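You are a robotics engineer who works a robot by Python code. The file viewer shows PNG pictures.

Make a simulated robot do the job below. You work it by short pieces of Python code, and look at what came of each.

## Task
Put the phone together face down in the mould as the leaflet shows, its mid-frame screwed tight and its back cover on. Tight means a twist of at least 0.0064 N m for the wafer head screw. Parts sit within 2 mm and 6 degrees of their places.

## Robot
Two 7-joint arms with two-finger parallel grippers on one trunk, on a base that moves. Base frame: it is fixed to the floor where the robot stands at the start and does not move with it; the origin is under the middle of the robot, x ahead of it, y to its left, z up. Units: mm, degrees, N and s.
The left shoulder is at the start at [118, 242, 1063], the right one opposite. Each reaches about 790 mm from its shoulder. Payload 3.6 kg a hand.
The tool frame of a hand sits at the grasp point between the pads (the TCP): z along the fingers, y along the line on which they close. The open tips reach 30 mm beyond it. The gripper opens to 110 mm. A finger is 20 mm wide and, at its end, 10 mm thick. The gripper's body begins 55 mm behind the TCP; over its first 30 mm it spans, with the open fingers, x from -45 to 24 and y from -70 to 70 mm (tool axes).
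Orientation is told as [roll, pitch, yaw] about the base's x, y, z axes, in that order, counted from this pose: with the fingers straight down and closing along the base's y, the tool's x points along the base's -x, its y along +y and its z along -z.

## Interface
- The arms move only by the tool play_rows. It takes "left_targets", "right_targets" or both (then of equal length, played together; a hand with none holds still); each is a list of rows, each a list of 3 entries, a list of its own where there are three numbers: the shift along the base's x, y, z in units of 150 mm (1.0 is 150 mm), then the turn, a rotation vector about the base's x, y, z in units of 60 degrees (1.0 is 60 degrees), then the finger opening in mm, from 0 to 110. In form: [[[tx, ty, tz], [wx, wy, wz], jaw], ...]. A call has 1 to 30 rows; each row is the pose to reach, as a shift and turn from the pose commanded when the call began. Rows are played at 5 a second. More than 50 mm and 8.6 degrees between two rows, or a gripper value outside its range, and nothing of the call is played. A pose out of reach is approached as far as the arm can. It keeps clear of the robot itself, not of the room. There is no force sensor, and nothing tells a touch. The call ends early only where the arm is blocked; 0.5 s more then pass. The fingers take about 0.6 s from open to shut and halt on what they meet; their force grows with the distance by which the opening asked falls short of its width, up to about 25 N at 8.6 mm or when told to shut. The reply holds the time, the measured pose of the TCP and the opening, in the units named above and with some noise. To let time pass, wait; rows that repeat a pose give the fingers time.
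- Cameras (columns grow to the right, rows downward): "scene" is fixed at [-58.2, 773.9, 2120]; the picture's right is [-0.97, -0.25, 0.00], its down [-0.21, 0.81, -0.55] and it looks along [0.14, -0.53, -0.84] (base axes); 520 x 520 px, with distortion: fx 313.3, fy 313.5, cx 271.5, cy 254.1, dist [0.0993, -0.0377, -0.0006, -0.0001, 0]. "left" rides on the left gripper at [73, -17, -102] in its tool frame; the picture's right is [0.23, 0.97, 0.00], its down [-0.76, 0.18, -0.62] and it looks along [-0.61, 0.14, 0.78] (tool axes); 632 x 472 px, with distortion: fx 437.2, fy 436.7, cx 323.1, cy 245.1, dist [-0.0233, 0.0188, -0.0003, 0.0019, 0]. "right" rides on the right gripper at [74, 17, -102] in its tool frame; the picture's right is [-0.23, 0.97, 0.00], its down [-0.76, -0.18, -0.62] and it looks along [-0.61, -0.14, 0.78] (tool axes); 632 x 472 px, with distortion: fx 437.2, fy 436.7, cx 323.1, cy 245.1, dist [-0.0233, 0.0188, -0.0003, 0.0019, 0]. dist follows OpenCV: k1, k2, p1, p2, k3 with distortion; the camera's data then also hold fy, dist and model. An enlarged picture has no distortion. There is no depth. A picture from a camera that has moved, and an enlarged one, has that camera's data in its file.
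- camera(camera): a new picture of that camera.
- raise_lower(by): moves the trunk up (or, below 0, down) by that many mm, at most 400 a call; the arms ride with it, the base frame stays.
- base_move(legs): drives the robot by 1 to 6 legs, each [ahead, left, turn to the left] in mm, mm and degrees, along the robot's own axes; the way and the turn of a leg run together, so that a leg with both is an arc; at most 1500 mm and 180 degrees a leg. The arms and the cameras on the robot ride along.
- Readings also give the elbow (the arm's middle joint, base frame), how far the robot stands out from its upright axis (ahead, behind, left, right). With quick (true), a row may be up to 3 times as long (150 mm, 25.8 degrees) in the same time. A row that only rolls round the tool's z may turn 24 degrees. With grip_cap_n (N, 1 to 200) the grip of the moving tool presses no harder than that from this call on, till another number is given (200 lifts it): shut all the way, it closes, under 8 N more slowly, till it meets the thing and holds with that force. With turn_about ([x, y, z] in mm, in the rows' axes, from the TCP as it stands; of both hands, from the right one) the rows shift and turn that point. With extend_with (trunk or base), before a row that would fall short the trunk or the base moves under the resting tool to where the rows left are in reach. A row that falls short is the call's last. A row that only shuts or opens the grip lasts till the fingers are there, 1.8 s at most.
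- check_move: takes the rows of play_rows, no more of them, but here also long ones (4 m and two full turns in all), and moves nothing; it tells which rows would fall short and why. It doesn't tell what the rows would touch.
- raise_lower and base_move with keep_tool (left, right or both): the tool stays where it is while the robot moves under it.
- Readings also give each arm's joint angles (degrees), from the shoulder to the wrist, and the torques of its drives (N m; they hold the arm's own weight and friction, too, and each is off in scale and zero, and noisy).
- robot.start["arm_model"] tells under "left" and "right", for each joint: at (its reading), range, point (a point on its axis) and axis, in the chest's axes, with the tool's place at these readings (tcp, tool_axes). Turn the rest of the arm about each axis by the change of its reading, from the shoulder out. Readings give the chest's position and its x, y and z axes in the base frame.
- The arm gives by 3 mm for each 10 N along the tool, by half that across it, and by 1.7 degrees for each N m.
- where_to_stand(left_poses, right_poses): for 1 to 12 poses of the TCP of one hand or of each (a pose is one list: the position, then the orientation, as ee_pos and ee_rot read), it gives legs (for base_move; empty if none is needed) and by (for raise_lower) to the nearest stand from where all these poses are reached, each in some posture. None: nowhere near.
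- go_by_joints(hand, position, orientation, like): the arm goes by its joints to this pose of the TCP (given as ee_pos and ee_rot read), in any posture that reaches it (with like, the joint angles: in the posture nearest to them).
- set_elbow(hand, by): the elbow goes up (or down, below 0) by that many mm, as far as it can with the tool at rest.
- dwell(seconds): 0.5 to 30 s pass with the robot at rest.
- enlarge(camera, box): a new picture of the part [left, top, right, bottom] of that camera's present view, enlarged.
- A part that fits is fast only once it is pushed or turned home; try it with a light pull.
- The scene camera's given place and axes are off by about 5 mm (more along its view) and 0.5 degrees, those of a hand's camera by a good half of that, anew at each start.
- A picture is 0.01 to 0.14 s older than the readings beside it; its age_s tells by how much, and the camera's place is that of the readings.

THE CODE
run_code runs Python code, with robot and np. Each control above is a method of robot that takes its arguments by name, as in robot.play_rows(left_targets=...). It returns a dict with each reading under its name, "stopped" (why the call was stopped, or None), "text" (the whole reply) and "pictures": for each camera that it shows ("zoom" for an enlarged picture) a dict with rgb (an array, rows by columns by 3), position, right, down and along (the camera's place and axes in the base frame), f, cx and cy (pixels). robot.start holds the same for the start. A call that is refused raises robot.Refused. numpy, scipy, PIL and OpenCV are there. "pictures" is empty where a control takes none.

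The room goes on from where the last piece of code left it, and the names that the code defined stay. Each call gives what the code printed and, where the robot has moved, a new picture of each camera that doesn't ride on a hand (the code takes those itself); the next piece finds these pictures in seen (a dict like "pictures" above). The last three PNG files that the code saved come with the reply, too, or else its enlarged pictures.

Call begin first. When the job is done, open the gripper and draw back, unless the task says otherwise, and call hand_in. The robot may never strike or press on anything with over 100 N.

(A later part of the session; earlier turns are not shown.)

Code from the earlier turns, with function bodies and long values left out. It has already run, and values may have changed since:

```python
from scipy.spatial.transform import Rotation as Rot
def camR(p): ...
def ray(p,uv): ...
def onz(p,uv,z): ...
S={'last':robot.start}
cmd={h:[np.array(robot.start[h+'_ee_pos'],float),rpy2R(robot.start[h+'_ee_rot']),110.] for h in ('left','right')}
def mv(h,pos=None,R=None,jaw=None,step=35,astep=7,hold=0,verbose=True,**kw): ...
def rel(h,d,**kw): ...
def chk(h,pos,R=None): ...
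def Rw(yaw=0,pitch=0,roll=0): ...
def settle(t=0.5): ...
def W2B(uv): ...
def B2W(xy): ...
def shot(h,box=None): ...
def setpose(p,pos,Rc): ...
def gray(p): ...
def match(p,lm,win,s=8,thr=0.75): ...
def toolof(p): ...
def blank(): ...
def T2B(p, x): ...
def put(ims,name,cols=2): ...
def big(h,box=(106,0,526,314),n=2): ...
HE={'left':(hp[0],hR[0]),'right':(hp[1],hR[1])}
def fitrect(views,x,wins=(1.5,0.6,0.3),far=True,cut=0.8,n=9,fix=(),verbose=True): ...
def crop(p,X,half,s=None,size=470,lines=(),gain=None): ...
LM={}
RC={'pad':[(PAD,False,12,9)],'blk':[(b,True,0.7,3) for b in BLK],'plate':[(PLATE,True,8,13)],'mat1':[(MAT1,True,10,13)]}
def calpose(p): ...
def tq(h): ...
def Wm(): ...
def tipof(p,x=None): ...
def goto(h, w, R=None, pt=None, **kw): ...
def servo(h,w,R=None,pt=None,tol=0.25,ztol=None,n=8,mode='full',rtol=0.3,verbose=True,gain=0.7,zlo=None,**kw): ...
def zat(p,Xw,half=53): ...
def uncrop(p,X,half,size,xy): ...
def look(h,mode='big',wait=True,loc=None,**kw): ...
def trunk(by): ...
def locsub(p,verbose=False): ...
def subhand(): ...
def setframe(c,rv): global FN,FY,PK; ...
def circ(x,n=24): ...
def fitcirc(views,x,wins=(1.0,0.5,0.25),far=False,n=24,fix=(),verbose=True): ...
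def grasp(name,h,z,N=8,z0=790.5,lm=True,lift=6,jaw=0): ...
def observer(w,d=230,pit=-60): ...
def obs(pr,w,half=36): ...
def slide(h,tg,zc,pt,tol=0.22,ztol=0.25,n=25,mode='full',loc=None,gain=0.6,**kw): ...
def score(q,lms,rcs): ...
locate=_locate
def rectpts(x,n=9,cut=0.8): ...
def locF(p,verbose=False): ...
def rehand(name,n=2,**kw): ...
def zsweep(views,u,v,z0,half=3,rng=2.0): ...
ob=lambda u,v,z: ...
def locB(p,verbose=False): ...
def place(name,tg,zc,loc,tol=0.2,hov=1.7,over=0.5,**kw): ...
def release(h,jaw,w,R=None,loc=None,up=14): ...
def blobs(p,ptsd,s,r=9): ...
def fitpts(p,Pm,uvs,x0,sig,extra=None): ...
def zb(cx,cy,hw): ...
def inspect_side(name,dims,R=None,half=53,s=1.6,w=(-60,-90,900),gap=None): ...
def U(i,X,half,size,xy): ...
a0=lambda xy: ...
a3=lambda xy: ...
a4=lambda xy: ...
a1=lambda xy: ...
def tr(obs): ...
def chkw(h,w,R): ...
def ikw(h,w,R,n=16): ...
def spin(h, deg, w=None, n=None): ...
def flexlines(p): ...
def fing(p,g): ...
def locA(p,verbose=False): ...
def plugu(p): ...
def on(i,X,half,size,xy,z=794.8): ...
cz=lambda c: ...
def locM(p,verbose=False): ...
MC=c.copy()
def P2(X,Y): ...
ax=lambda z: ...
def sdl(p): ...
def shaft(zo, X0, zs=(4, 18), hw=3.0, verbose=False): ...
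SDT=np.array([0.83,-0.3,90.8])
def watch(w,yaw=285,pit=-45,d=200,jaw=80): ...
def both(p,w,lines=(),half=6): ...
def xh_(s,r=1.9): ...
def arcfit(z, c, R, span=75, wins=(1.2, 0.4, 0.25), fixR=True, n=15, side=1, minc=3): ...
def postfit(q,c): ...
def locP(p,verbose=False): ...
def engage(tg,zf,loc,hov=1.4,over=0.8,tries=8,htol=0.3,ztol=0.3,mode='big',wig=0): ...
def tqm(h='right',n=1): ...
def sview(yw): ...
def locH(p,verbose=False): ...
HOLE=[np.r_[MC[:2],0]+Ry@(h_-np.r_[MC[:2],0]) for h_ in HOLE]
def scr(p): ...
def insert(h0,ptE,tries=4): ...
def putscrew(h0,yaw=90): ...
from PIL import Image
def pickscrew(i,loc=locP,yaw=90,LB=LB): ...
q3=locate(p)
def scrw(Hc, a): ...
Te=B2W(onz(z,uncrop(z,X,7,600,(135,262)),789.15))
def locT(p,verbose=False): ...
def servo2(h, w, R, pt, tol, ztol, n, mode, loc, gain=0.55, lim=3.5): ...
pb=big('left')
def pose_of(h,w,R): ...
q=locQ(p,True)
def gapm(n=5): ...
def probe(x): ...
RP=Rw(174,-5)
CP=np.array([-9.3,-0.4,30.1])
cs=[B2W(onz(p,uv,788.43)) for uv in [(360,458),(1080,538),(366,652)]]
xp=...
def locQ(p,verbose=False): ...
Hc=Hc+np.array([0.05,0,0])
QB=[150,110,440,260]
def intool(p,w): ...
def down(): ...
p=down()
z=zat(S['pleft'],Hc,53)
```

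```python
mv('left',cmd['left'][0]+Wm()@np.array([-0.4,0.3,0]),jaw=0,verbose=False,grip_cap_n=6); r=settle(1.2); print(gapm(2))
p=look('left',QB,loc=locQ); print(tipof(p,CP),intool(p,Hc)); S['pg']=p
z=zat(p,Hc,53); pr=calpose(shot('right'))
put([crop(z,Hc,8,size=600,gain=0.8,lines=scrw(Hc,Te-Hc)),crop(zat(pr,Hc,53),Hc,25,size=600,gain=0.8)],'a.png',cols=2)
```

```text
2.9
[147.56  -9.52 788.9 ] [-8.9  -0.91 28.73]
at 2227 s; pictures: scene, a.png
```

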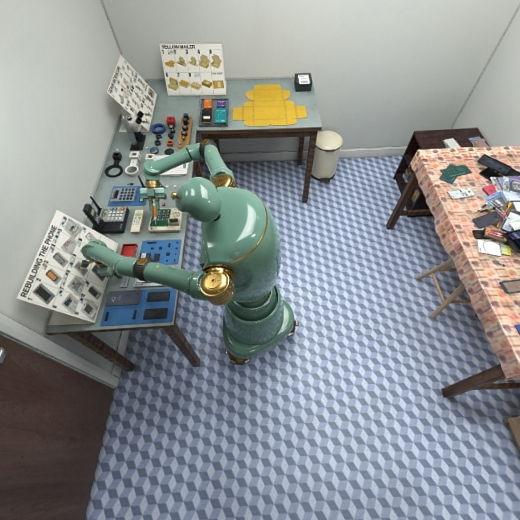

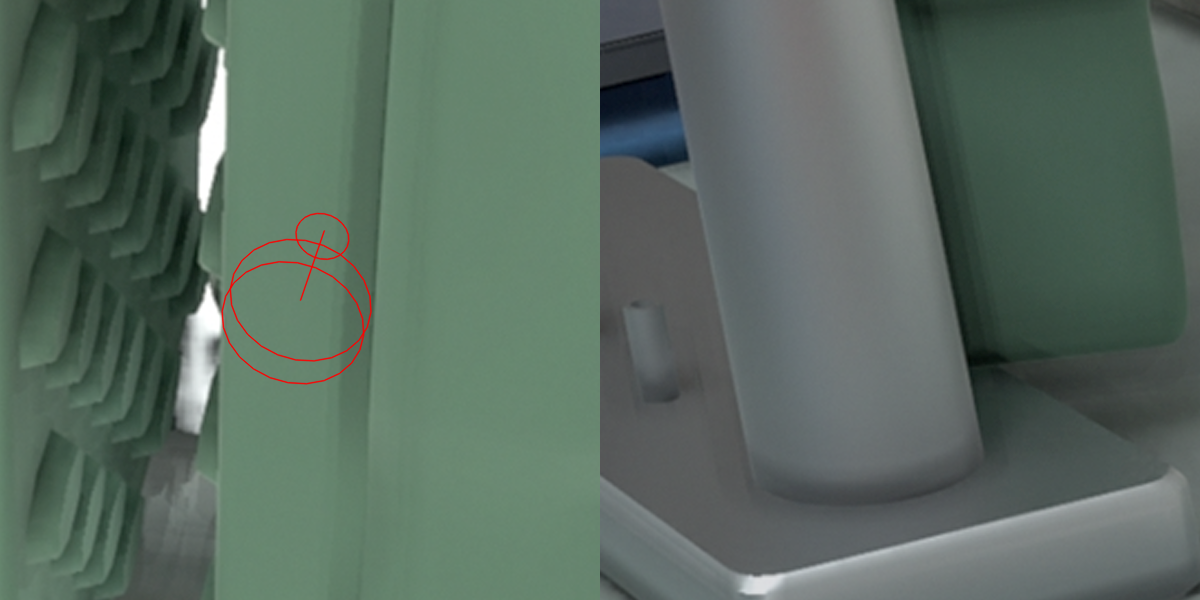

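```python
rel('left',Wm()@np.array([0.5,0,12]),step=40,verbose=False); rel('left',Wm()@np.array([0,12,3]),verbose=False); p=look('left','big',loc=locQ); g=gapm(1); print(g)
Image.fromarray(p['rgb']).save('b.png')
def sideview(R,w=(-60,-110,935),pt=CP):
    goto('left',w,R,pt=pt,verbose=False); settle()
    pl=calpose(shot('left')); X=tipof(pl,pt); pr=calpose(shot('right')); zr=zat(pr,tipof(pl,np.array([-3,0,28.])),53)
    print(X,S['last']['left_finger_gap'],toolof(pl)[1].T@(pr['position']-W2B(X))); return zr,pl
if g>2.5:
    goto('left',[130,10,860],pt=CP,verbose=False,step=20); goto('left',[100,-100,900],pt=CP,verbose=False,step=25)
    zr,pl=sideview(Rw(187.7,0))
    L=[B2W(T2B(pl,np.array(a,float))) for a in ([[10,0,10],[10,0,30.1],[-10,0,30.1],[-10,0,10]],)]
    X=tipof(pl,np.array([-3,0,28.]))
    put([crop(zr,X,18,size=900,lines=L,gain=0.8)],'a.png',cols=1)
```

```text
3.2
[ -60.23 -105.73  933.32] 3.0 [ -0.91 312.8    0.77]
at 2233 s; pictures: scene, b.png, a.png
```

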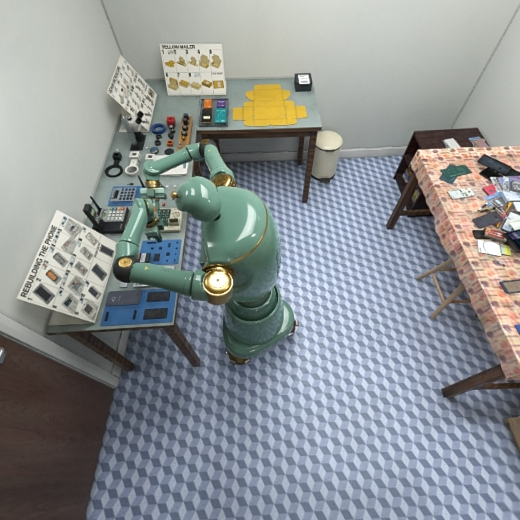

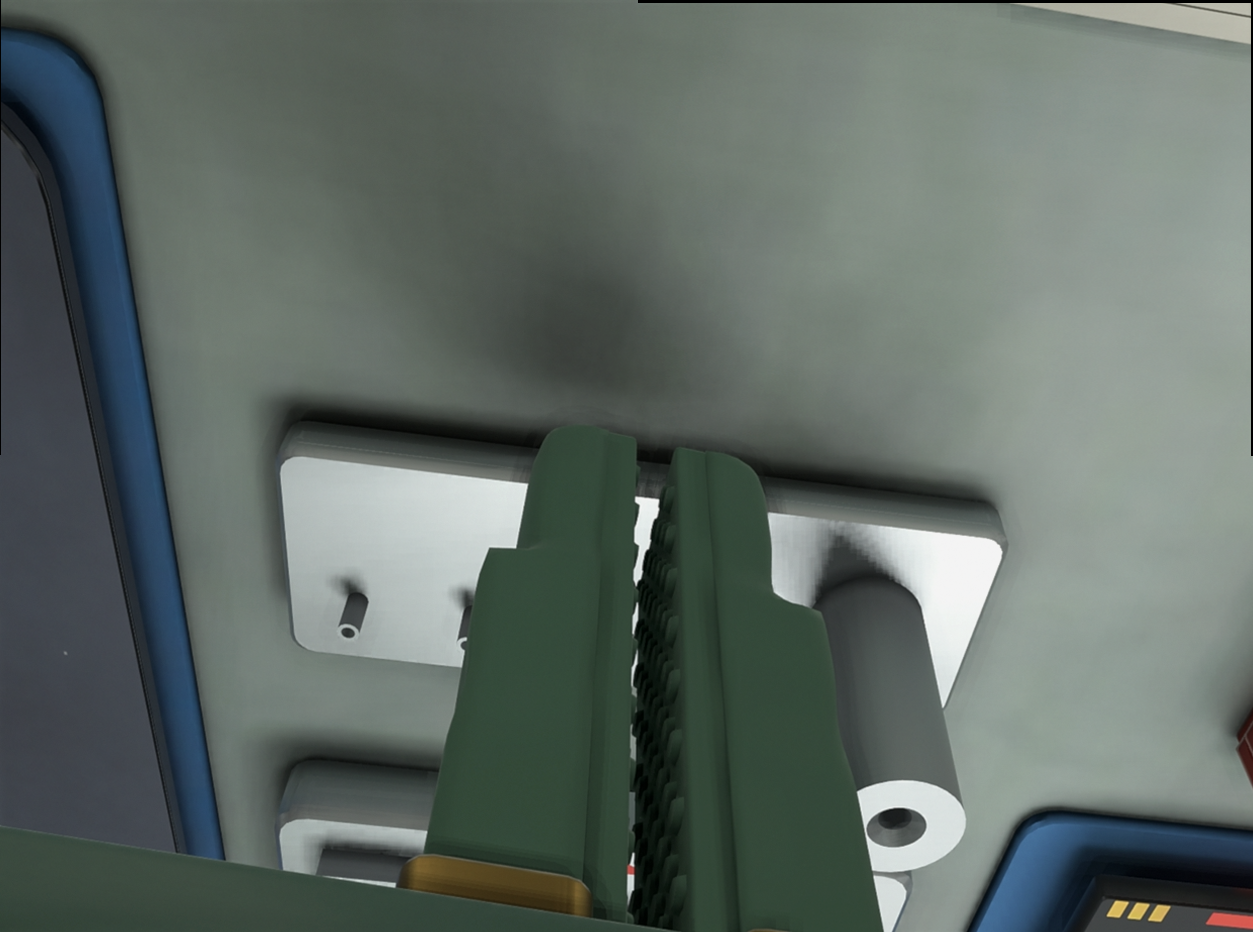

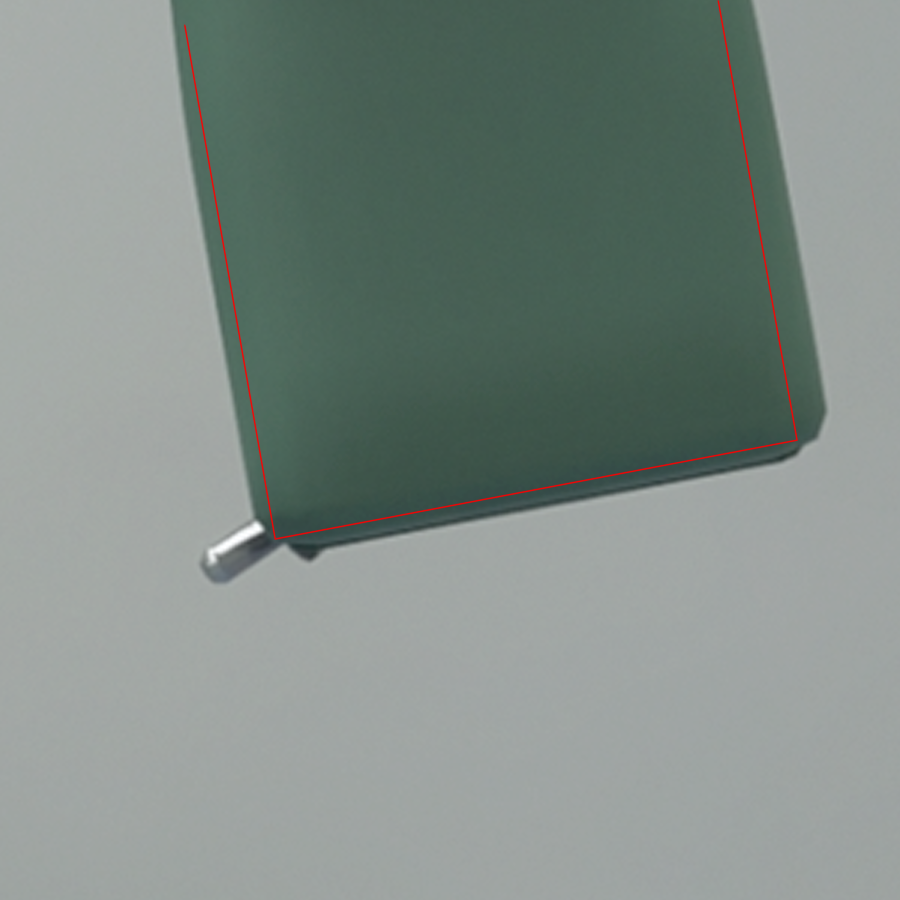

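```python
ptE=np.array([-13.2,-0.35,30.2]); aS=np.array([-0.924,0,0.383]); ptH=ptE-3.5*aS; RQ=Rw(90,65); h0=HOLE[2]
chkw('left',[h0[0],h0[1],812],RQ)
goto('left',[-75,-60,900],Rw(90,0),pt=ptE,verbose=False)
goto('left',[-70,0,880],RQ,pt=ptE,verbose=False)
goto('left',[h0[0],h0[1],835],RQ,pt=ptE,verbose=False,step=20); settle()
p=look('left','full',loc=locH); print(p['ok'],tipof(p,ptE),S['last']['left_finger_gap'],S['last']['left_joint angles'],S['last']['left_elbow'])
pr=calpose(shot('right')); X=tipof(p,ptE)
Image.fromarray(p['rgb'][::-1,::-1]).save('a.png'); Image.fromarray(pr['rgb'][::-1,::-1]).save('b.png')
put([crop(zat(pr,X,53),X,14,size=700,gain=0.8)],'c.png',cols=1)
```

```text
every row is in reach
True [-66.98  32.2  833.41] 3.0 [64.9, 54.4, -84.4, 121.5, -79.9, 28.7, -61.8] [344.0, 595.5, 1000.8]
at 2241 s; pictures: scene, a.png, b.png, c.png
```

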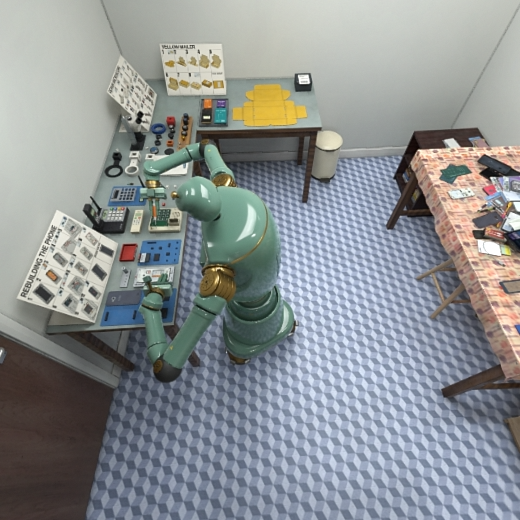

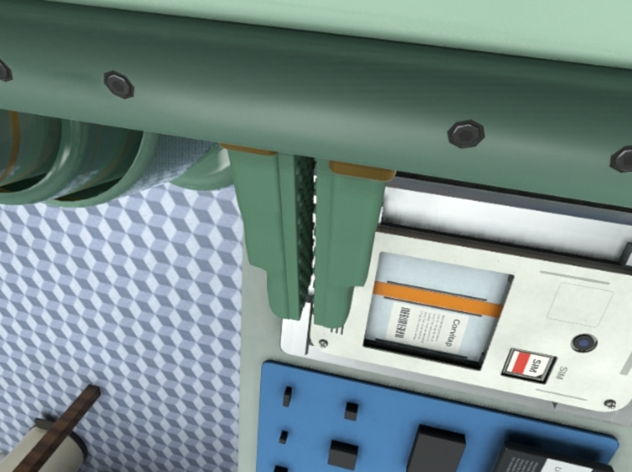

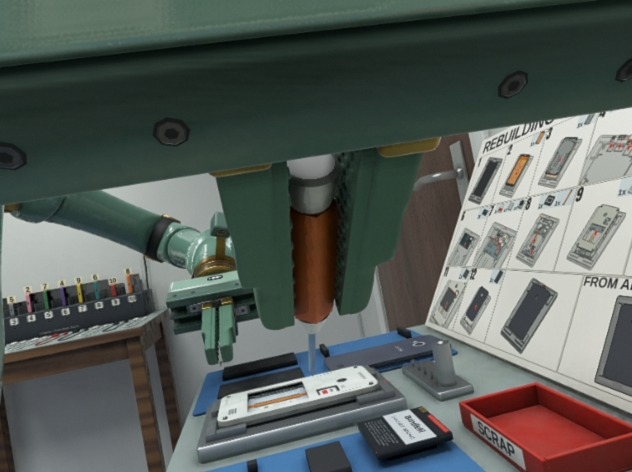

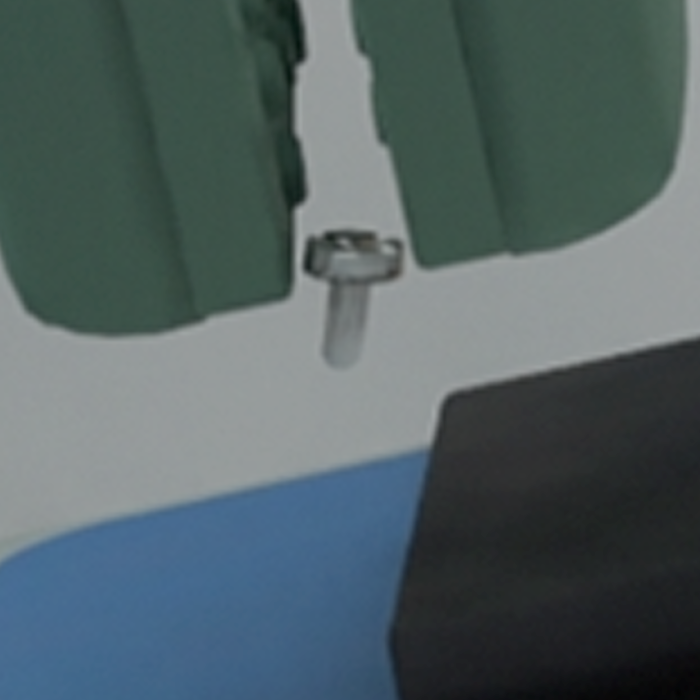

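```python
ptE=np.array([-13.2,0.96,30.2]); RQ=Wm()@Rot.from_euler('y',-5,degrees=True).as_matrix()@Wm().T@Rw(90,65)
goto('left',[h0[0]+1.5,h0[1]-3,816],RQ,pt=ptE,verbose=False,step=12)
p=servo('left',[h0[0],h0[1],809],RQ,pt=ptE,tol=0.8,ztol=0.9,loc=locH,mode='full',rtol=0.6,n=5)
p=servo2('left',[h0[0],h0[1],805.2],RQ,ptE,(0.5,0.5),0.7,6,'big',locH)
def robs(p,half=7):
    pr=look('right','full',verbose=False); zr=zat(pr,h0,53); c_=arcfit(zr,h0,2.37,span=170,wins=(1.0,0.5))[0]; print('hole seen at',c_-h0,'gap',S['last']['left_finger_gap'])
    d=c_-h0; e=tipof(p,ptE)
    return [crop(zr,h0+[0,0,1.5],half,size=600,gain=0.8,lines=[circ(np.r_[c_,2.37]),np.array([e+d,e+d+[0,0,3]])]),crop(zr,h0+[0,0,1.5],half,size=600,gain=0.8)]
put(robs(p),'a.png',cols=2); Image.fromarray(shot('right')['rgb'][::-1,::-1]).save('b.png')
```

```text
servo left it 1 at [-64.51  29.11 808.63] err [ 0.51  0.05 -0.37] rot err [ 0.23 -0.02 -0.15] sd [0.03 0.05 0.06] OK
servo2 it 2 at [-65.15  28.86 805.11] err [-0.2   0.13 -0.09] OK 
hole seen at [-0.05  0.38  0.  ] gap 3.0
at 2248 s; pictures: scene, a.png, b.png
```

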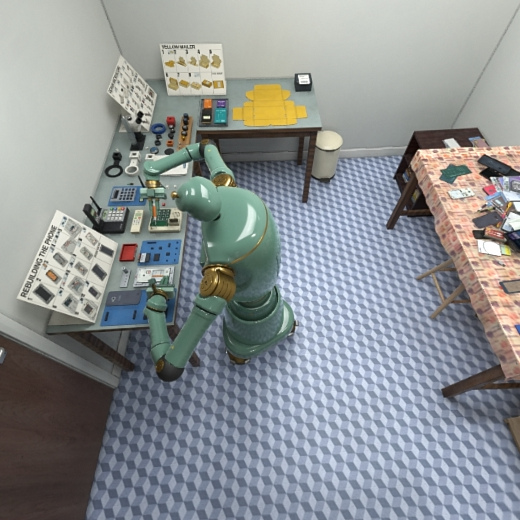

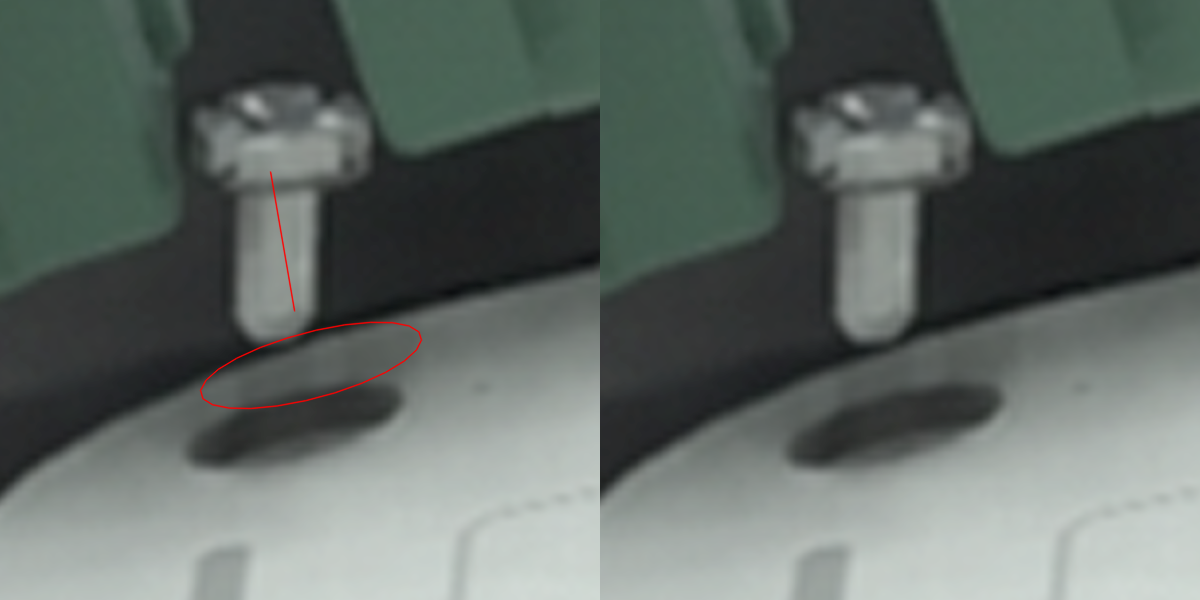

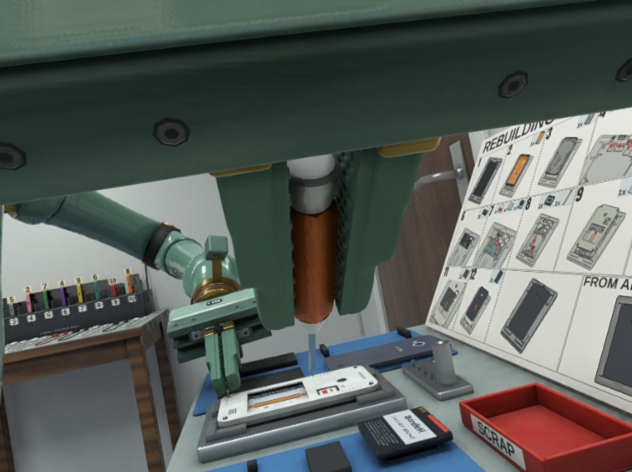

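```python
ptE=np.array([-12.55,0.96,30.2]); RQ=Wm()@Rot.from_euler('y',-2,degrees=True).as_matrix()@Wm().T@Rw(90,65)
goto('left',B2W(cmd['left'][0]+cmd['left'][1]@ptE),RQ,pt=ptE,verbose=False)
p=servo2('left',[h0[0]+0.1,h0[1],803.6],RQ,ptE,(0.33,0.33),0.5,10,'full',locH); t=tipof(p,ptE)
ims=robs(p)[1:]
if np.hypot(*(t-h0)[:2])<0.55:
    rel('left',Wm()@np.r_[(h0-t)[:2]*0.5,802.3-t[2]],verbose=False); p=look('left','full',loc=locH); print(tipof(p,ptE)-np.r_[h0[:2],802.7])
    ims+=robs(p)[1:]
put(ims,'a.png',cols=2)
```

```text
servo2 it 7 at [-64.86  29.25 803.53] err [ 0.19 -0.06 -0.07] OK 
hole seen at [ 0.09 -0.24  0.  ] gap 3.0
[ 1.05  0.24 -0.15]
hole seen at [ 0.07 -0.26  0.  ] gap 3.2
at 2258 s; pictures: scene, a.png
```

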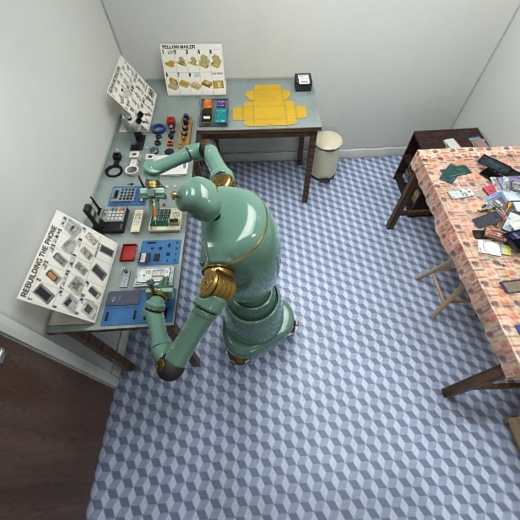

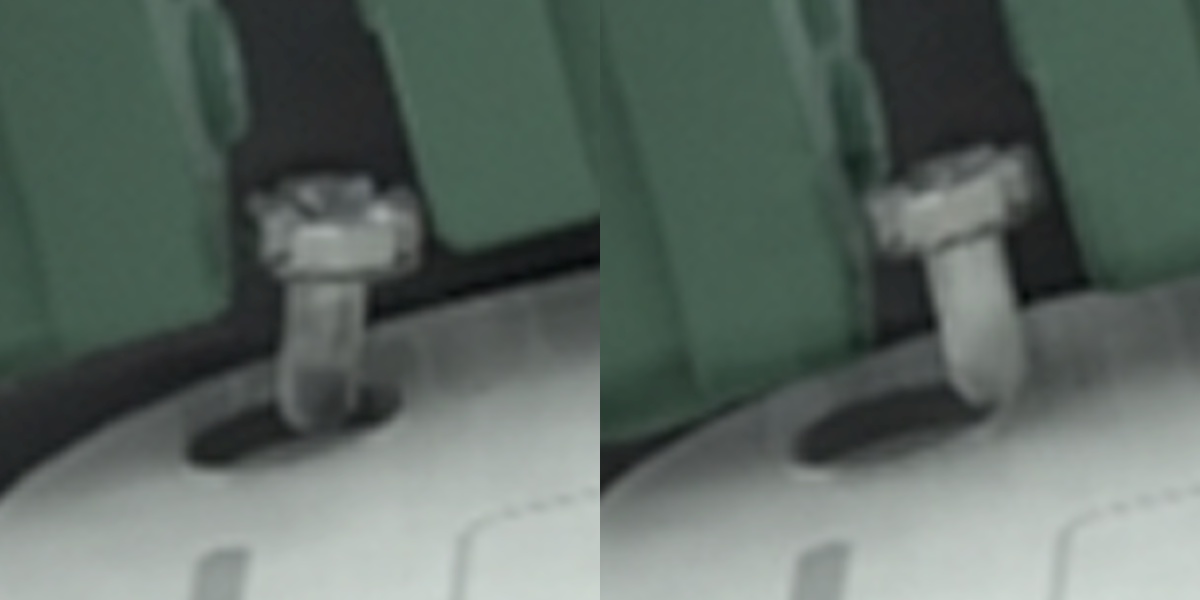

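```python
rel('left',Wm()@np.array([-1.5,-1.5,2.5]),verbose=False); p=look('left','big',loc=locH); print(tipof(p,ptE)-h0,S['last']['left_finger_gap']); S['pl0']=p
def rview():
    pr=look('right','full',verbose=False); zr=zat(pr,h0,53); return zr
v1=rview()
def camto(h,Cw,R,**kw): return mv(h,W2B(np.array(Cw,float))-R@HE[h][0],R,**kw)
Rr=Rw(70,-15); C=np.array([-63,-176,1012.]); P=W2B(C)-Rr@HE['right'][0]; print('sd tip',B2W(P+Rr@SDT)); chk('right',P,Rr)
put([crop(v1,h0+[0,0,1.5],7,size=600,gain=0.8)],'a.png',cols=1)
```

```text
[-0.83 -0.65  1.4 ] 3.2
sd tip [ -4.78 -69.72 844.45]
every row is in reach
at 2260 s; pictures: scene, a.png
```

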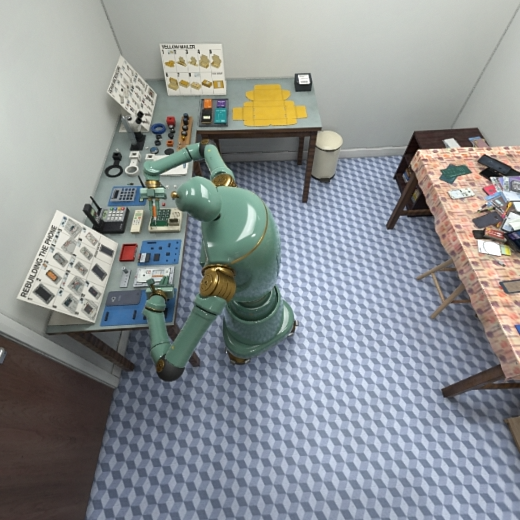

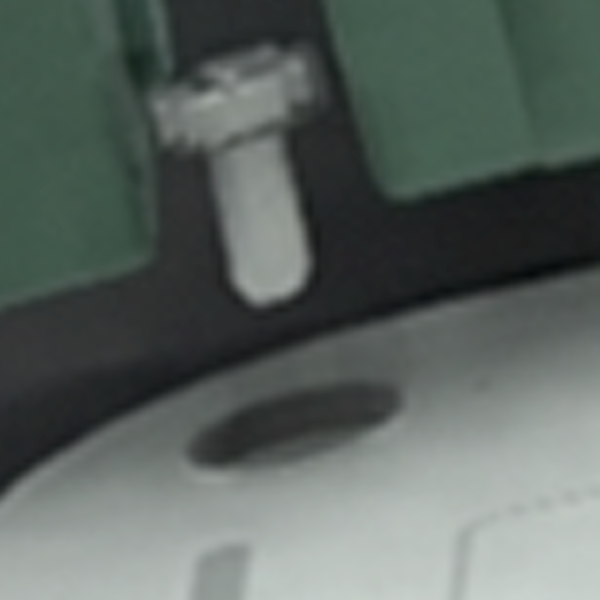

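```python
camto('right',C+[0,0,15],Rr,verbose=False,step=25); camto('right',C,Rr,verbose=False); settle()
p=look('left','big',loc=locH); print(tipof(p,ptE)-h0,S['last']['left_finger_gap']); S['pl1']=p
def rview():
    pr=look('right','full',loc=locH); zr=zat(pr,h0,53); return zr
v2=rview(); print(B2W(v2['position']))
put([crop(v2,h0+[0,0,1.5],7,size=600,gain=0.8,lines=[circ(np.r_[h0,2.37])])],'a.png',cols=1); Image.fromarray(shot('right')['rgb'][::-1,::-1]).save('b.png')
```

```text
[-0.77 -0.57  1.35] 3.2
[ -65.1  -170.84 1015.18]
at 2264 s; pictures: scene, a.png, b.png
```

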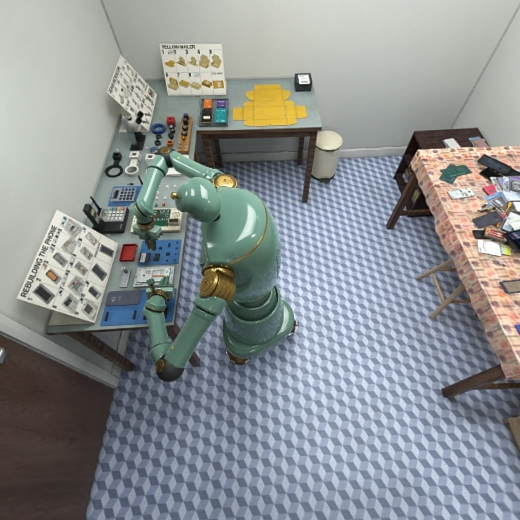

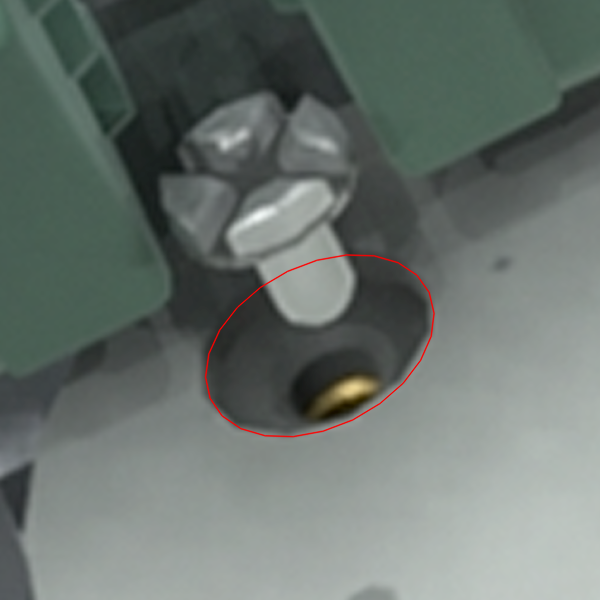

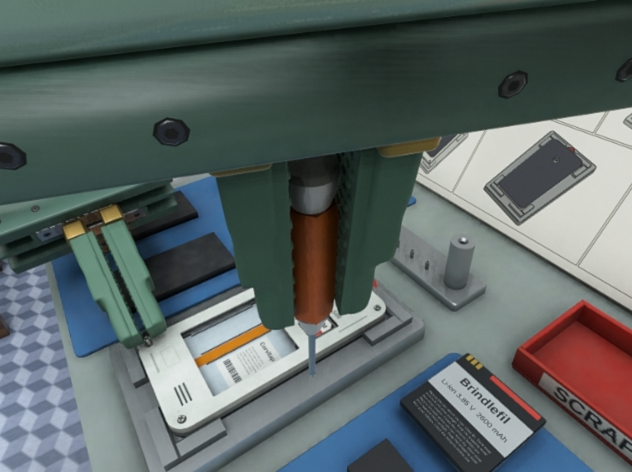

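```python
def fixv(v,xy):
    Xs=onz(v,uncrop(v,h0+[0,0,1.5],7,600,xy),h0[2]); o,d=ray(v,uncrop(v,h0+[0,0,1.5],7,600,xy)); r=W2B(h0)-o; return r-d*(r@d)/(d@d)
def tri(vs,holes,xys):
    A=np.zeros((3,3)); b=np.zeros(3)
    for v,hh,xy in zip(vs,holes,xys):
        o,d=ray(v,uncrop(v,h0+[0,0,1.5],7,600,xy)); o=o+fixv(v,hh); d=d/np.linalg.norm(d); M=np.eye(3)-np.outer(d,d); A+=M; b+=M@o
    return B2W(np.linalg.solve(A,b))
HH=[(295,424),(318,345)]
E=tri([v1,v2],HH,[(270,299),(313,307)]); Hs=tri([v1,v2],HH,[(234,98),(265,183)]); a_=(E-Hs)/np.linalg.norm(E-Hs)
print(E-h0,Hs-h0,a_,np.linalg.norm(E-Hs),intool(S['pl1'],E),intool(S['pl1'],Hs))
ims=[]
for v,hh in zip([v1,v2],HH):
    vv=setpose(v,v['position']+fixv(v,hh),camR(v)); ims.append(crop(vv,h0+[0,0,1.5],7,size=600,gain=0.8,lines=[circ(np.r_[h0,2.37])]+scrw(E-3.5*a_,a_)))
put(ims,'a.png',cols=2)
```

```text
[ 0.18 -2.1   3.32] [ 0.24 -2.53  7.76] [-0.02  0.1  -1.  ] 4.4569580729183365 [-10.15  -0.06  30.76] [-5.94 -0.28 29.29]
at 2264 s; pictures: a.png
```

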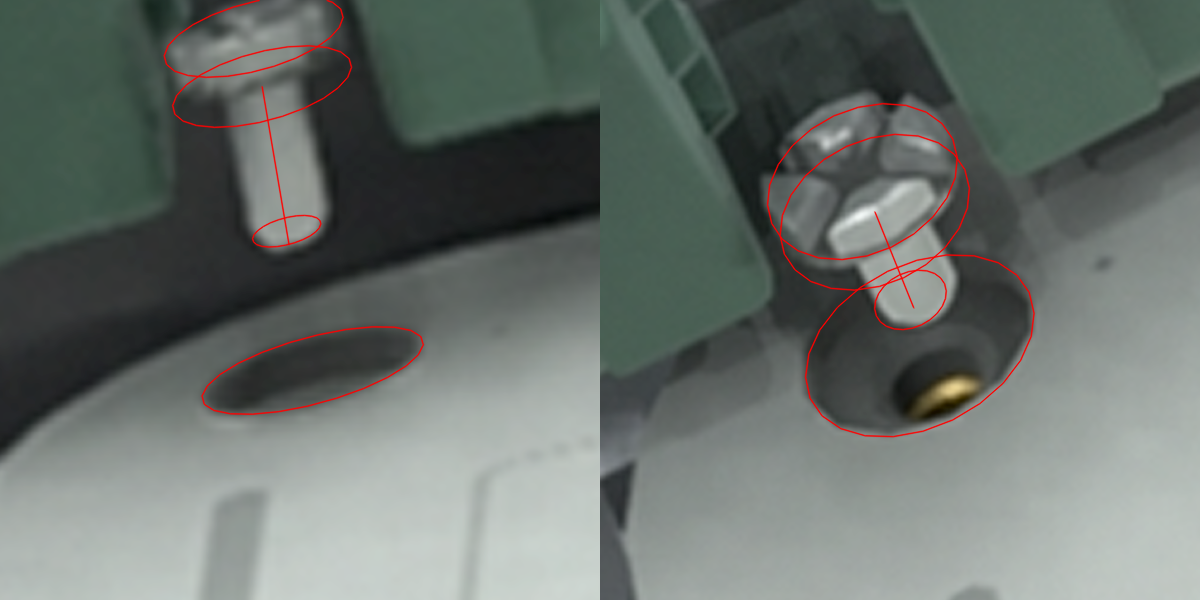

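```python
ptE=intool(S['pl1'],E); ptSl=intool(S['pl1'],Hs); RQ=Wm()@Rot.from_euler('y',-1.5,degrees=True).as_matrix()@Wm().T@Rw(90,68)
goto('left',B2W(cmd['left'][0]+cmd['left'][1]@ptE),RQ,pt=ptE,verbose=False)
dv=fixv(v2,HH[1])
def chk2(p):
    v=rview(); e=tipof(p,ptE); s=tipof(p,ptSl); a=(e-s)/np.linalg.norm(e-s); print('end',e-h0,'axis',a,S['last']['left_finger_gap'])
    return [crop(v,h0+[0,0,1.5],7,size=600,gain=0.8,lines=[circ(np.r_[h0,2.37])]+scrw(e-4*a,a)[:1]+scrw(e-3.5*a,a)[2:]),crop(v,h0+[0,0,1.5],7,size=600,gain=0.8)]
def rest(press=1.0):
    for k in range(6):
        p=servo2('left',[h0[0],h0[1],804.9],RQ,ptE,(0.35,0.35),0.55,10,'full',locH); t=tipof(p,ptE); t0=tq('left')
        rel('left',Wm()@np.r_[(h0-t)[:2]*0.5,803.3-press-t[2]],verbose=False); p=look('left','big',loc=locH); e=tipof(p,ptE)-h0; print('down',e,(tq('left')-t0)[:4])
        if np.hypot(*e[:2])<0.3: return p
        rel('left',[0,0,1.5+press],verbose=False)
    return look('left','big',loc=locH)
p=servo2('left',[h0[0],h0[1],805.5],RQ,ptE,(0.5,0.5),0.55,10,'full',locH)
put(chk2(p),'a.png',cols=2)
```

```text
servo2 it 2 at [-65.05  29.05 805.34] err [-0.01  0.03 -0.16] OK 
end [-0.03 -0.01  1.48] axis [-0.02  0.05 -1.  ] 3.2
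at 2268 s; pictures: scene, a.png
```

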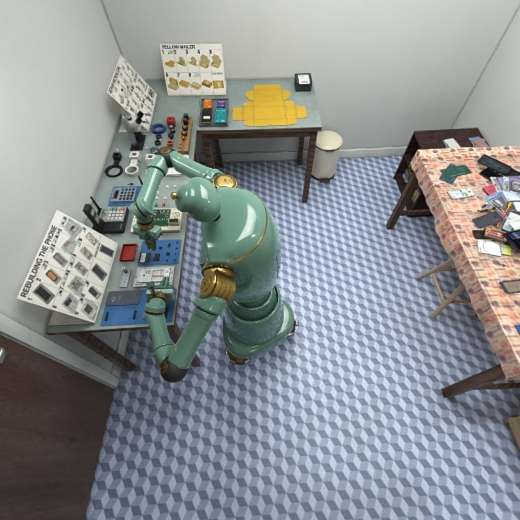

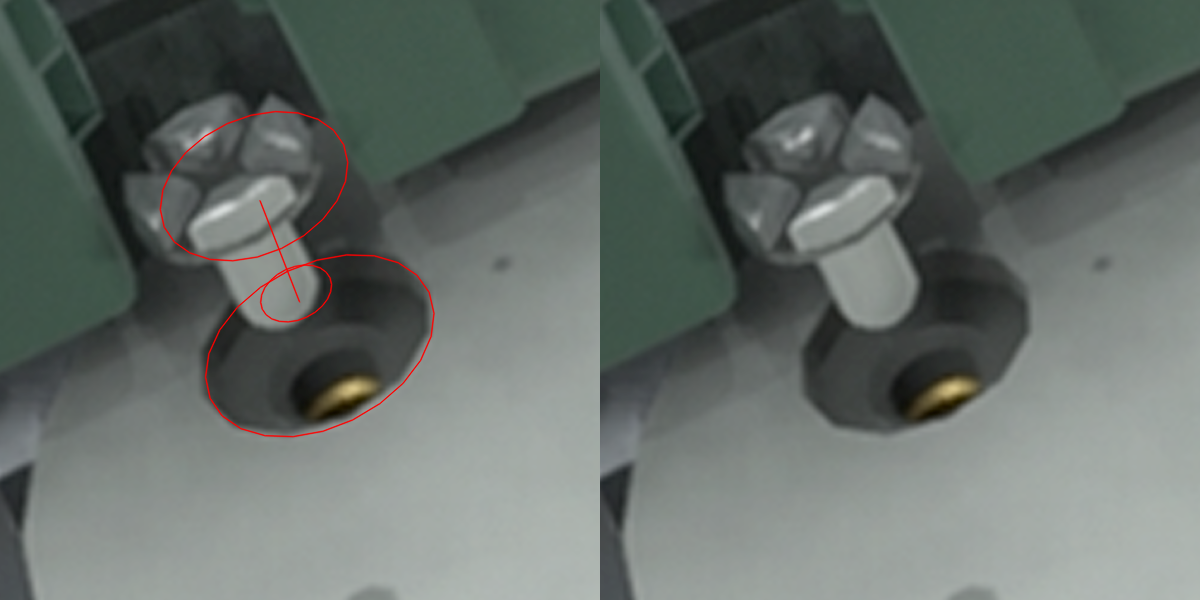

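```python
def locL(p,verbose=False):
    q=locate(p,['mid','mould','batt','cover'],['mid','blk','plate','mat1','batt','ris'],verbose=verbose,sp=3.0,sr=0.5)
    if not q['ok']: return q
    q2=locate(p,['mid'],['mid','holes'],prior=q,centre=np.r_[MC[:2],803.8],sp=np.array([.4,.4,.2]),sr=np.array([.15,.15,.5]),wins=(0.7,0.4,0.3),verbose=verbose,minn=5)
    return q2 if q2['ok'] else q
pb=big('left')
for nm,pp in (('pl0',S['pl0']),('pl1',S['pl1']),('now big',pb),('now full',shot('left'))):
    print(nm,tipof(locH(pp,True),ptE)-h0,tipof(locL(pp,True),ptE)-h0)
q=locL(pb); Image.fromarray(pb['rgb'][::-1,::-1]).save('a.png')
```

```text
loc lm 9 edge 98 med 0.061 corr [ 0.49 -0.98 -0.07  0.03  0.04 -0.1 ] sd [0.12 0.12 0.16 0.05 0.03 0.03]
  loc lm 7 edge 76 med 0.034 corr [ 0.04 -0.09 -0.1   0.01 -0.02 -0.  ] sd [0.02 0.06 0.06 0.03 0.03 0.04]
  loc lm 9 edge 95 med 0.052 corr [ 0.62 -1.3   0.45  0.21  0.07 -0.13] sd [0.15 0.14 0.22 0.07 0.04 0.03]
  loc lm 7 edge 76 med 0.028 corr [ 0.03 -0.13 -0.17 -0.08 -0.09  0.06] sd [0.03 0.07 0.07 0.06 0.06 0.06]
pl0 [ 0.11 -2.18  3.38] [ 0.08 -2.18  3.44]
  loc lm 9 edge 100 med 0.067 corr [ 0.48  0.16 -0.21  0.04  0.05 -0.11] sd [0.13 0.12 0.15 0.05 0.03 0.03]
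  loc lm 8 edge 75 med 0.033 corr [ 0.05 -0.1  -0.1   0.01 -0.01 -0.01] sd [0.02 0.06 0.06 0.03 0.03 0.04]
  loc lm 9 edge 100 med 0.056 corr [ 0.66 -0.07  0.08  0.15  0.1  -0.14] sd [0.14 0.14 0.2  0.07 0.04 0.03]
  loc lm 8 edge 76 med 0.027 corr [ 0.03 -0.08 -0.1  -0.03 -0.08  0.04] sd [0.03 0.07 0.07 0.06 0.06 0.06]
pl1 [ 0.18 -2.1   3.32] [ 0.16 -2.11  3.36]
  loc lm 10 edge 96 med 0.059 corr [ 0.73  0.46 -0.31  0.01  0.09 -0.06] sd [0.11 0.1  0.15 0.04 0.03 0.02]
  loc lm 9 edge 77 med 0.033 corr [ 0.04 -0.09 -0.09  0.02 -0.02 -0.05] sd [0.02 0.07 0.06 0.03 0.03 0.04]
  loc lm 10 edge 96 med 0.050 corr [ 0.87  0.36 -0.19  0.05  0.13 -0.07] sd [0.13 0.12 0.19 0.06 0.03 0.03]
  loc lm 8 edge 77 med 0.030 corr [ 0.02 -0.08 -0.05  0.05 -0.11  0.  ] sd [0.03 0.07 0.07 0.06 0.06 0.06]
now big [-0.47 -0.24  1.77] [-0.5  -0.3   1.79]
  loc lm 7 edge 138 med 0.088 corr [ 0.5   0.53 -0.12  0.06  0.04 -0.06] sd [0.11 0.09 0.12 0.04 0.02 0.02]
  loc lm 4 edge 103 med 0.062 corr [ 0.05 -0.05 -0.07  0.04  0.02 -0.06] sd [0.03 0.05 0.05 0.03 0.03 0.04]
  loc lm 7 edge 144 med 0.068 corr [ 0.6   0.35  0.12  0.14  0.07 -0.07] sd [0.12 0.09 0.13 0.04 0.03 0.02]
  loc lm 5 edge 102 med 0.047 corr [ 0.03 -0.02 -0.03  0.09  0.01 -0.06] sd [0.03 0.06 0.06 0.05 0.04 0.05]
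now full [-0.58  0.01  1.95] [-0.58  0.03  2.13]
at 2268 s; pictures: a.png
```

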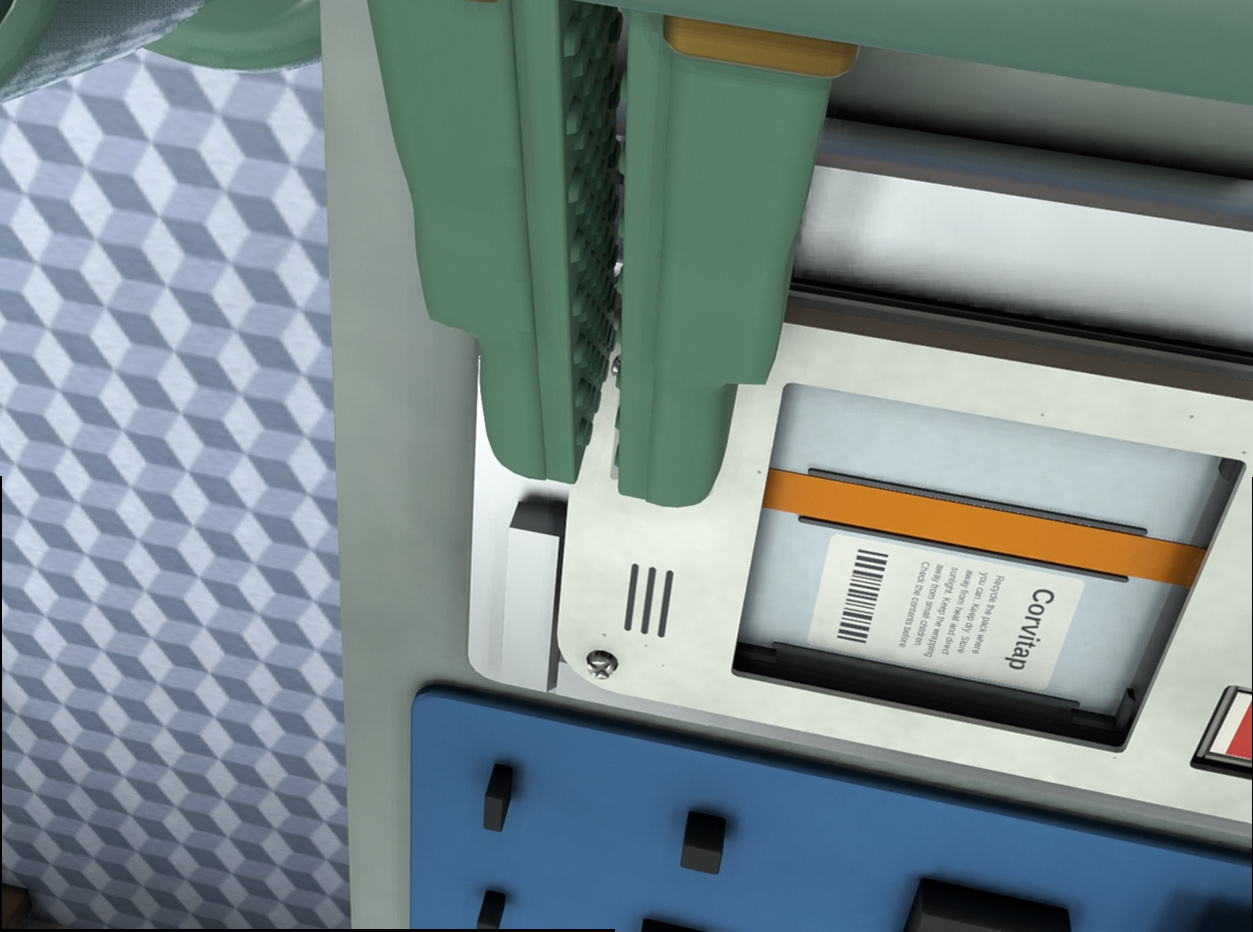

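```python
def look2(h='left',mode='big',loc=locH,t=1.0): settle(t); return look(h,mode,loc=loc,wait=False)
def rest(press=1.0):
    for k in range(6):
        for j in range(8):
            p=look2(); t=tipof(p,ptE); e=np.r_[h0[:2],804.9]-t
            if np.hypot(*e[:2])<0.45 and abs(e[2])<0.6: break
            rel('left',Wm()@(e*0.6),verbose=False)
        t0=tq('left')
        rel('left',Wm()@np.r_[(h0-t)[:2]*0.5,803.3-press-t[2]],verbose=False); p=look2(); e=tipof(p,ptE)-h0; print(j,'hover',t-h0,'down',e,(tq('left')-t0)[:4],S['last']['left_finger_gap'])
        if np.hypot(*e[:2])<0.3: return p
        if k<5: rel('left',[0,0,1.5+press],verbose=False)
    return p
p=rest(0.8); put(chk2(p),'a.png',cols=2)
```

```text
1 hover [ 0.31 -0.16  1.17] down [-0.23  0.36 -0.78] [-0.85  0.68 -1.1  -1.38] 3.4
3 hover [ 0.02 -0.39  0.8 ] down [ 0.54  0.06 -0.66] [-0.67  0.96 -0.85 -0.93] 3.1
1 hover [-0.09  0.3   0.65] down [ 0.39 -0.72 -0.52] [-0.31  0.13 -0.53 -0.25] 3.1
4 hover [-0.21  0.15  0.71] down [-0.76  0.57 -0.73] [-0.98  1.09 -0.94 -0.97] 3.1
2 hover [-0.16 -0.12  1.59] down [ 0.23 -1.24 -0.52] [-0.37  0.44 -0.48 -0.37] 3.1
2 hover [0.01 0.05 1.64] down [-0.33  2.2  -0.77] [-0.81  0.25 -1.   -0.86] 3.4
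end [-0.33  2.2  -0.77] axis [-0.02  0.05 -1.  ] 3.4
at 2306 s; pictures: scene, a.png
```

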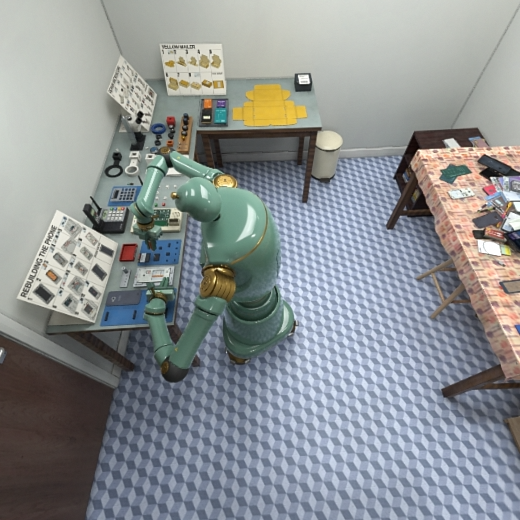

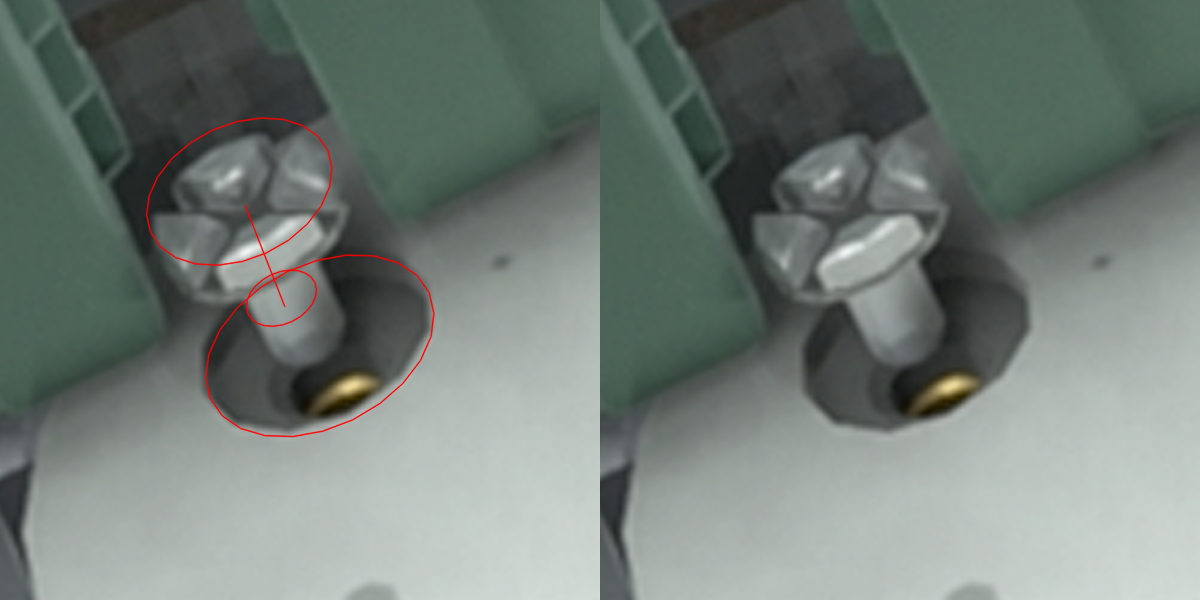

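```python
pb=big('left'); print(tipof(locH(pb,True),ptE)-h0,tipof(locL(pb,True),ptE)-h0)
v=rview(); S['v3']=v
print(B2W(onz(v,uncrop(v,h0+[0,0,1.5],7,600,(306,349)),h0[2]-0.7))-h0)
p=locL(pb); put(chk2(p),'a.png',cols=2); print(S['last']['left_joint angles'],S['last']['chest position'])
```

```text
loc lm 0 edge 79 med 0.059 corr [-0.64  0.22  1.4   0.    0.13 -0.09] sd [0.12 0.1  0.13 0.04 0.04 0.03]
  loc lm 0 edge 53 med 0.030 corr [ 0.05 -0.06 -0.1  -0.    0.    0.04] sd [0.02 0.08 0.06 0.04 0.04 0.06]
  loc lm 1 edge 77 med 0.028 corr [-0.27  0.16  1.46  0.01  0.28 -0.09] sd [0.14 0.11 0.16 0.05 0.04 0.03]
  loc lm 0 edge 51 med 0.023 corr [ 0.01 -0.02 -0.05  0.   -0.06  0.04] sd [0.03 0.09 0.07 0.11 0.09 0.07]
[-0.33  2.2  -0.78] [-0.33  2.19 -0.71]
[-0.28  0.72 -0.7 ]
end [-0.33  2.19 -0.71] axis [-0.03  0.05 -1.  ] 3.4
[55.4, 52.7, -79.4, 116.4, -72.4, 28.4, -77.7] [297.6, 83.9, 1122.9]
at 2307 s; pictures: scene, a.png
```

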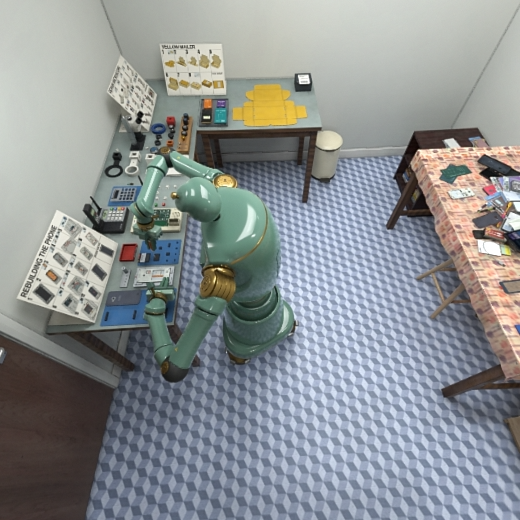

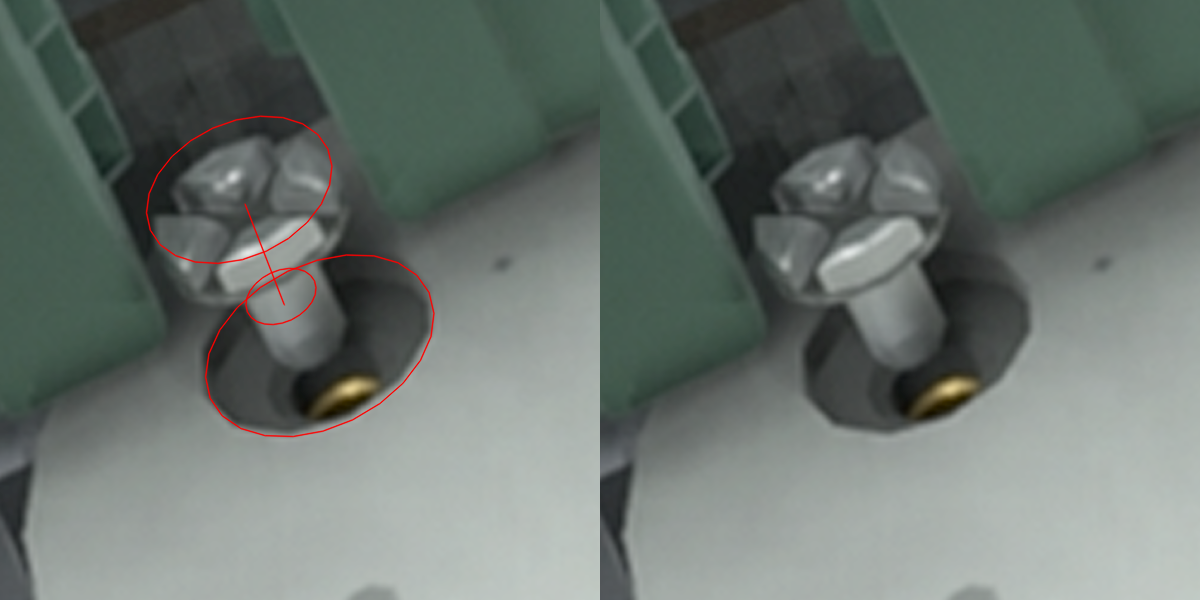

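```python
def nlm(q,w=0.35):
    gray(q); return sum(match(q,lm,w,s=8) is not None for lm in LM['mid']+LM['mould'])
def locMS(p,verbose=False,offs=((0,0),(0,-2),(0,2),(2,0),(-2,0),(0,-4),(0,4))):
    gray(p); p0=calpose(p); best=None
    for o in offs:
        pr=setpose(p0,p0['position']+Wm()@np.array([o[0],o[1],0.]),camR(p0))
        q=locate(p,['mid','mould','batt','cover'],['mid','blk','plate','mat1','batt'],verbose=False,sp=2.0,sr=0.15,prior=pr)
        if not q['ok']: continue
        q2=locate(p,['mid'],['mid','holes'],prior=q,centre=np.r_[MC[:2],803.8],sp=np.array([.4,.4,max(0.08,q['sd'][2])]),sr=np.array([.04,.04,.2]),wins=(0.7,0.4,0.3),verbose=False,minn=5)
        q=q2 if q2['ok'] else q; n=nlm(q); q['n']=n
        if verbose: print(o,n,q['med'],tipof(q,ptE)-h0)
        if best is None or n>best['n']: best=q
        if n>=5 and not verbose: break
    return best
q=locMS(pb,True)
Image.fromarray(pb['rgb'][::-1,::-1]).save('a.png')
```

```text
(0, 0) 1 0.02678587799163232 [-0.32  2.21 -0.69]
(0, -2) 9 0.03365565541276949 [-0.34  0.62 -0.61]
(0, 2) 1 0.046979278747103906 [-0.22  5.41 -1.06]
(2, 0) 0 0.06606220895690951 [ 0.86 -0.19 -3.47]
(-2, 0) 1 0.025273889300643795 [-0.32  2.21 -0.7 ]
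(0, -4) 9 0.03616482024032135 [-0.34  0.62 -0.6 ]
(0, 4) 0 0.020710915939500925 [-0.29  9.32 -0.8 ]
at 2307 s; pictures: a.png
```

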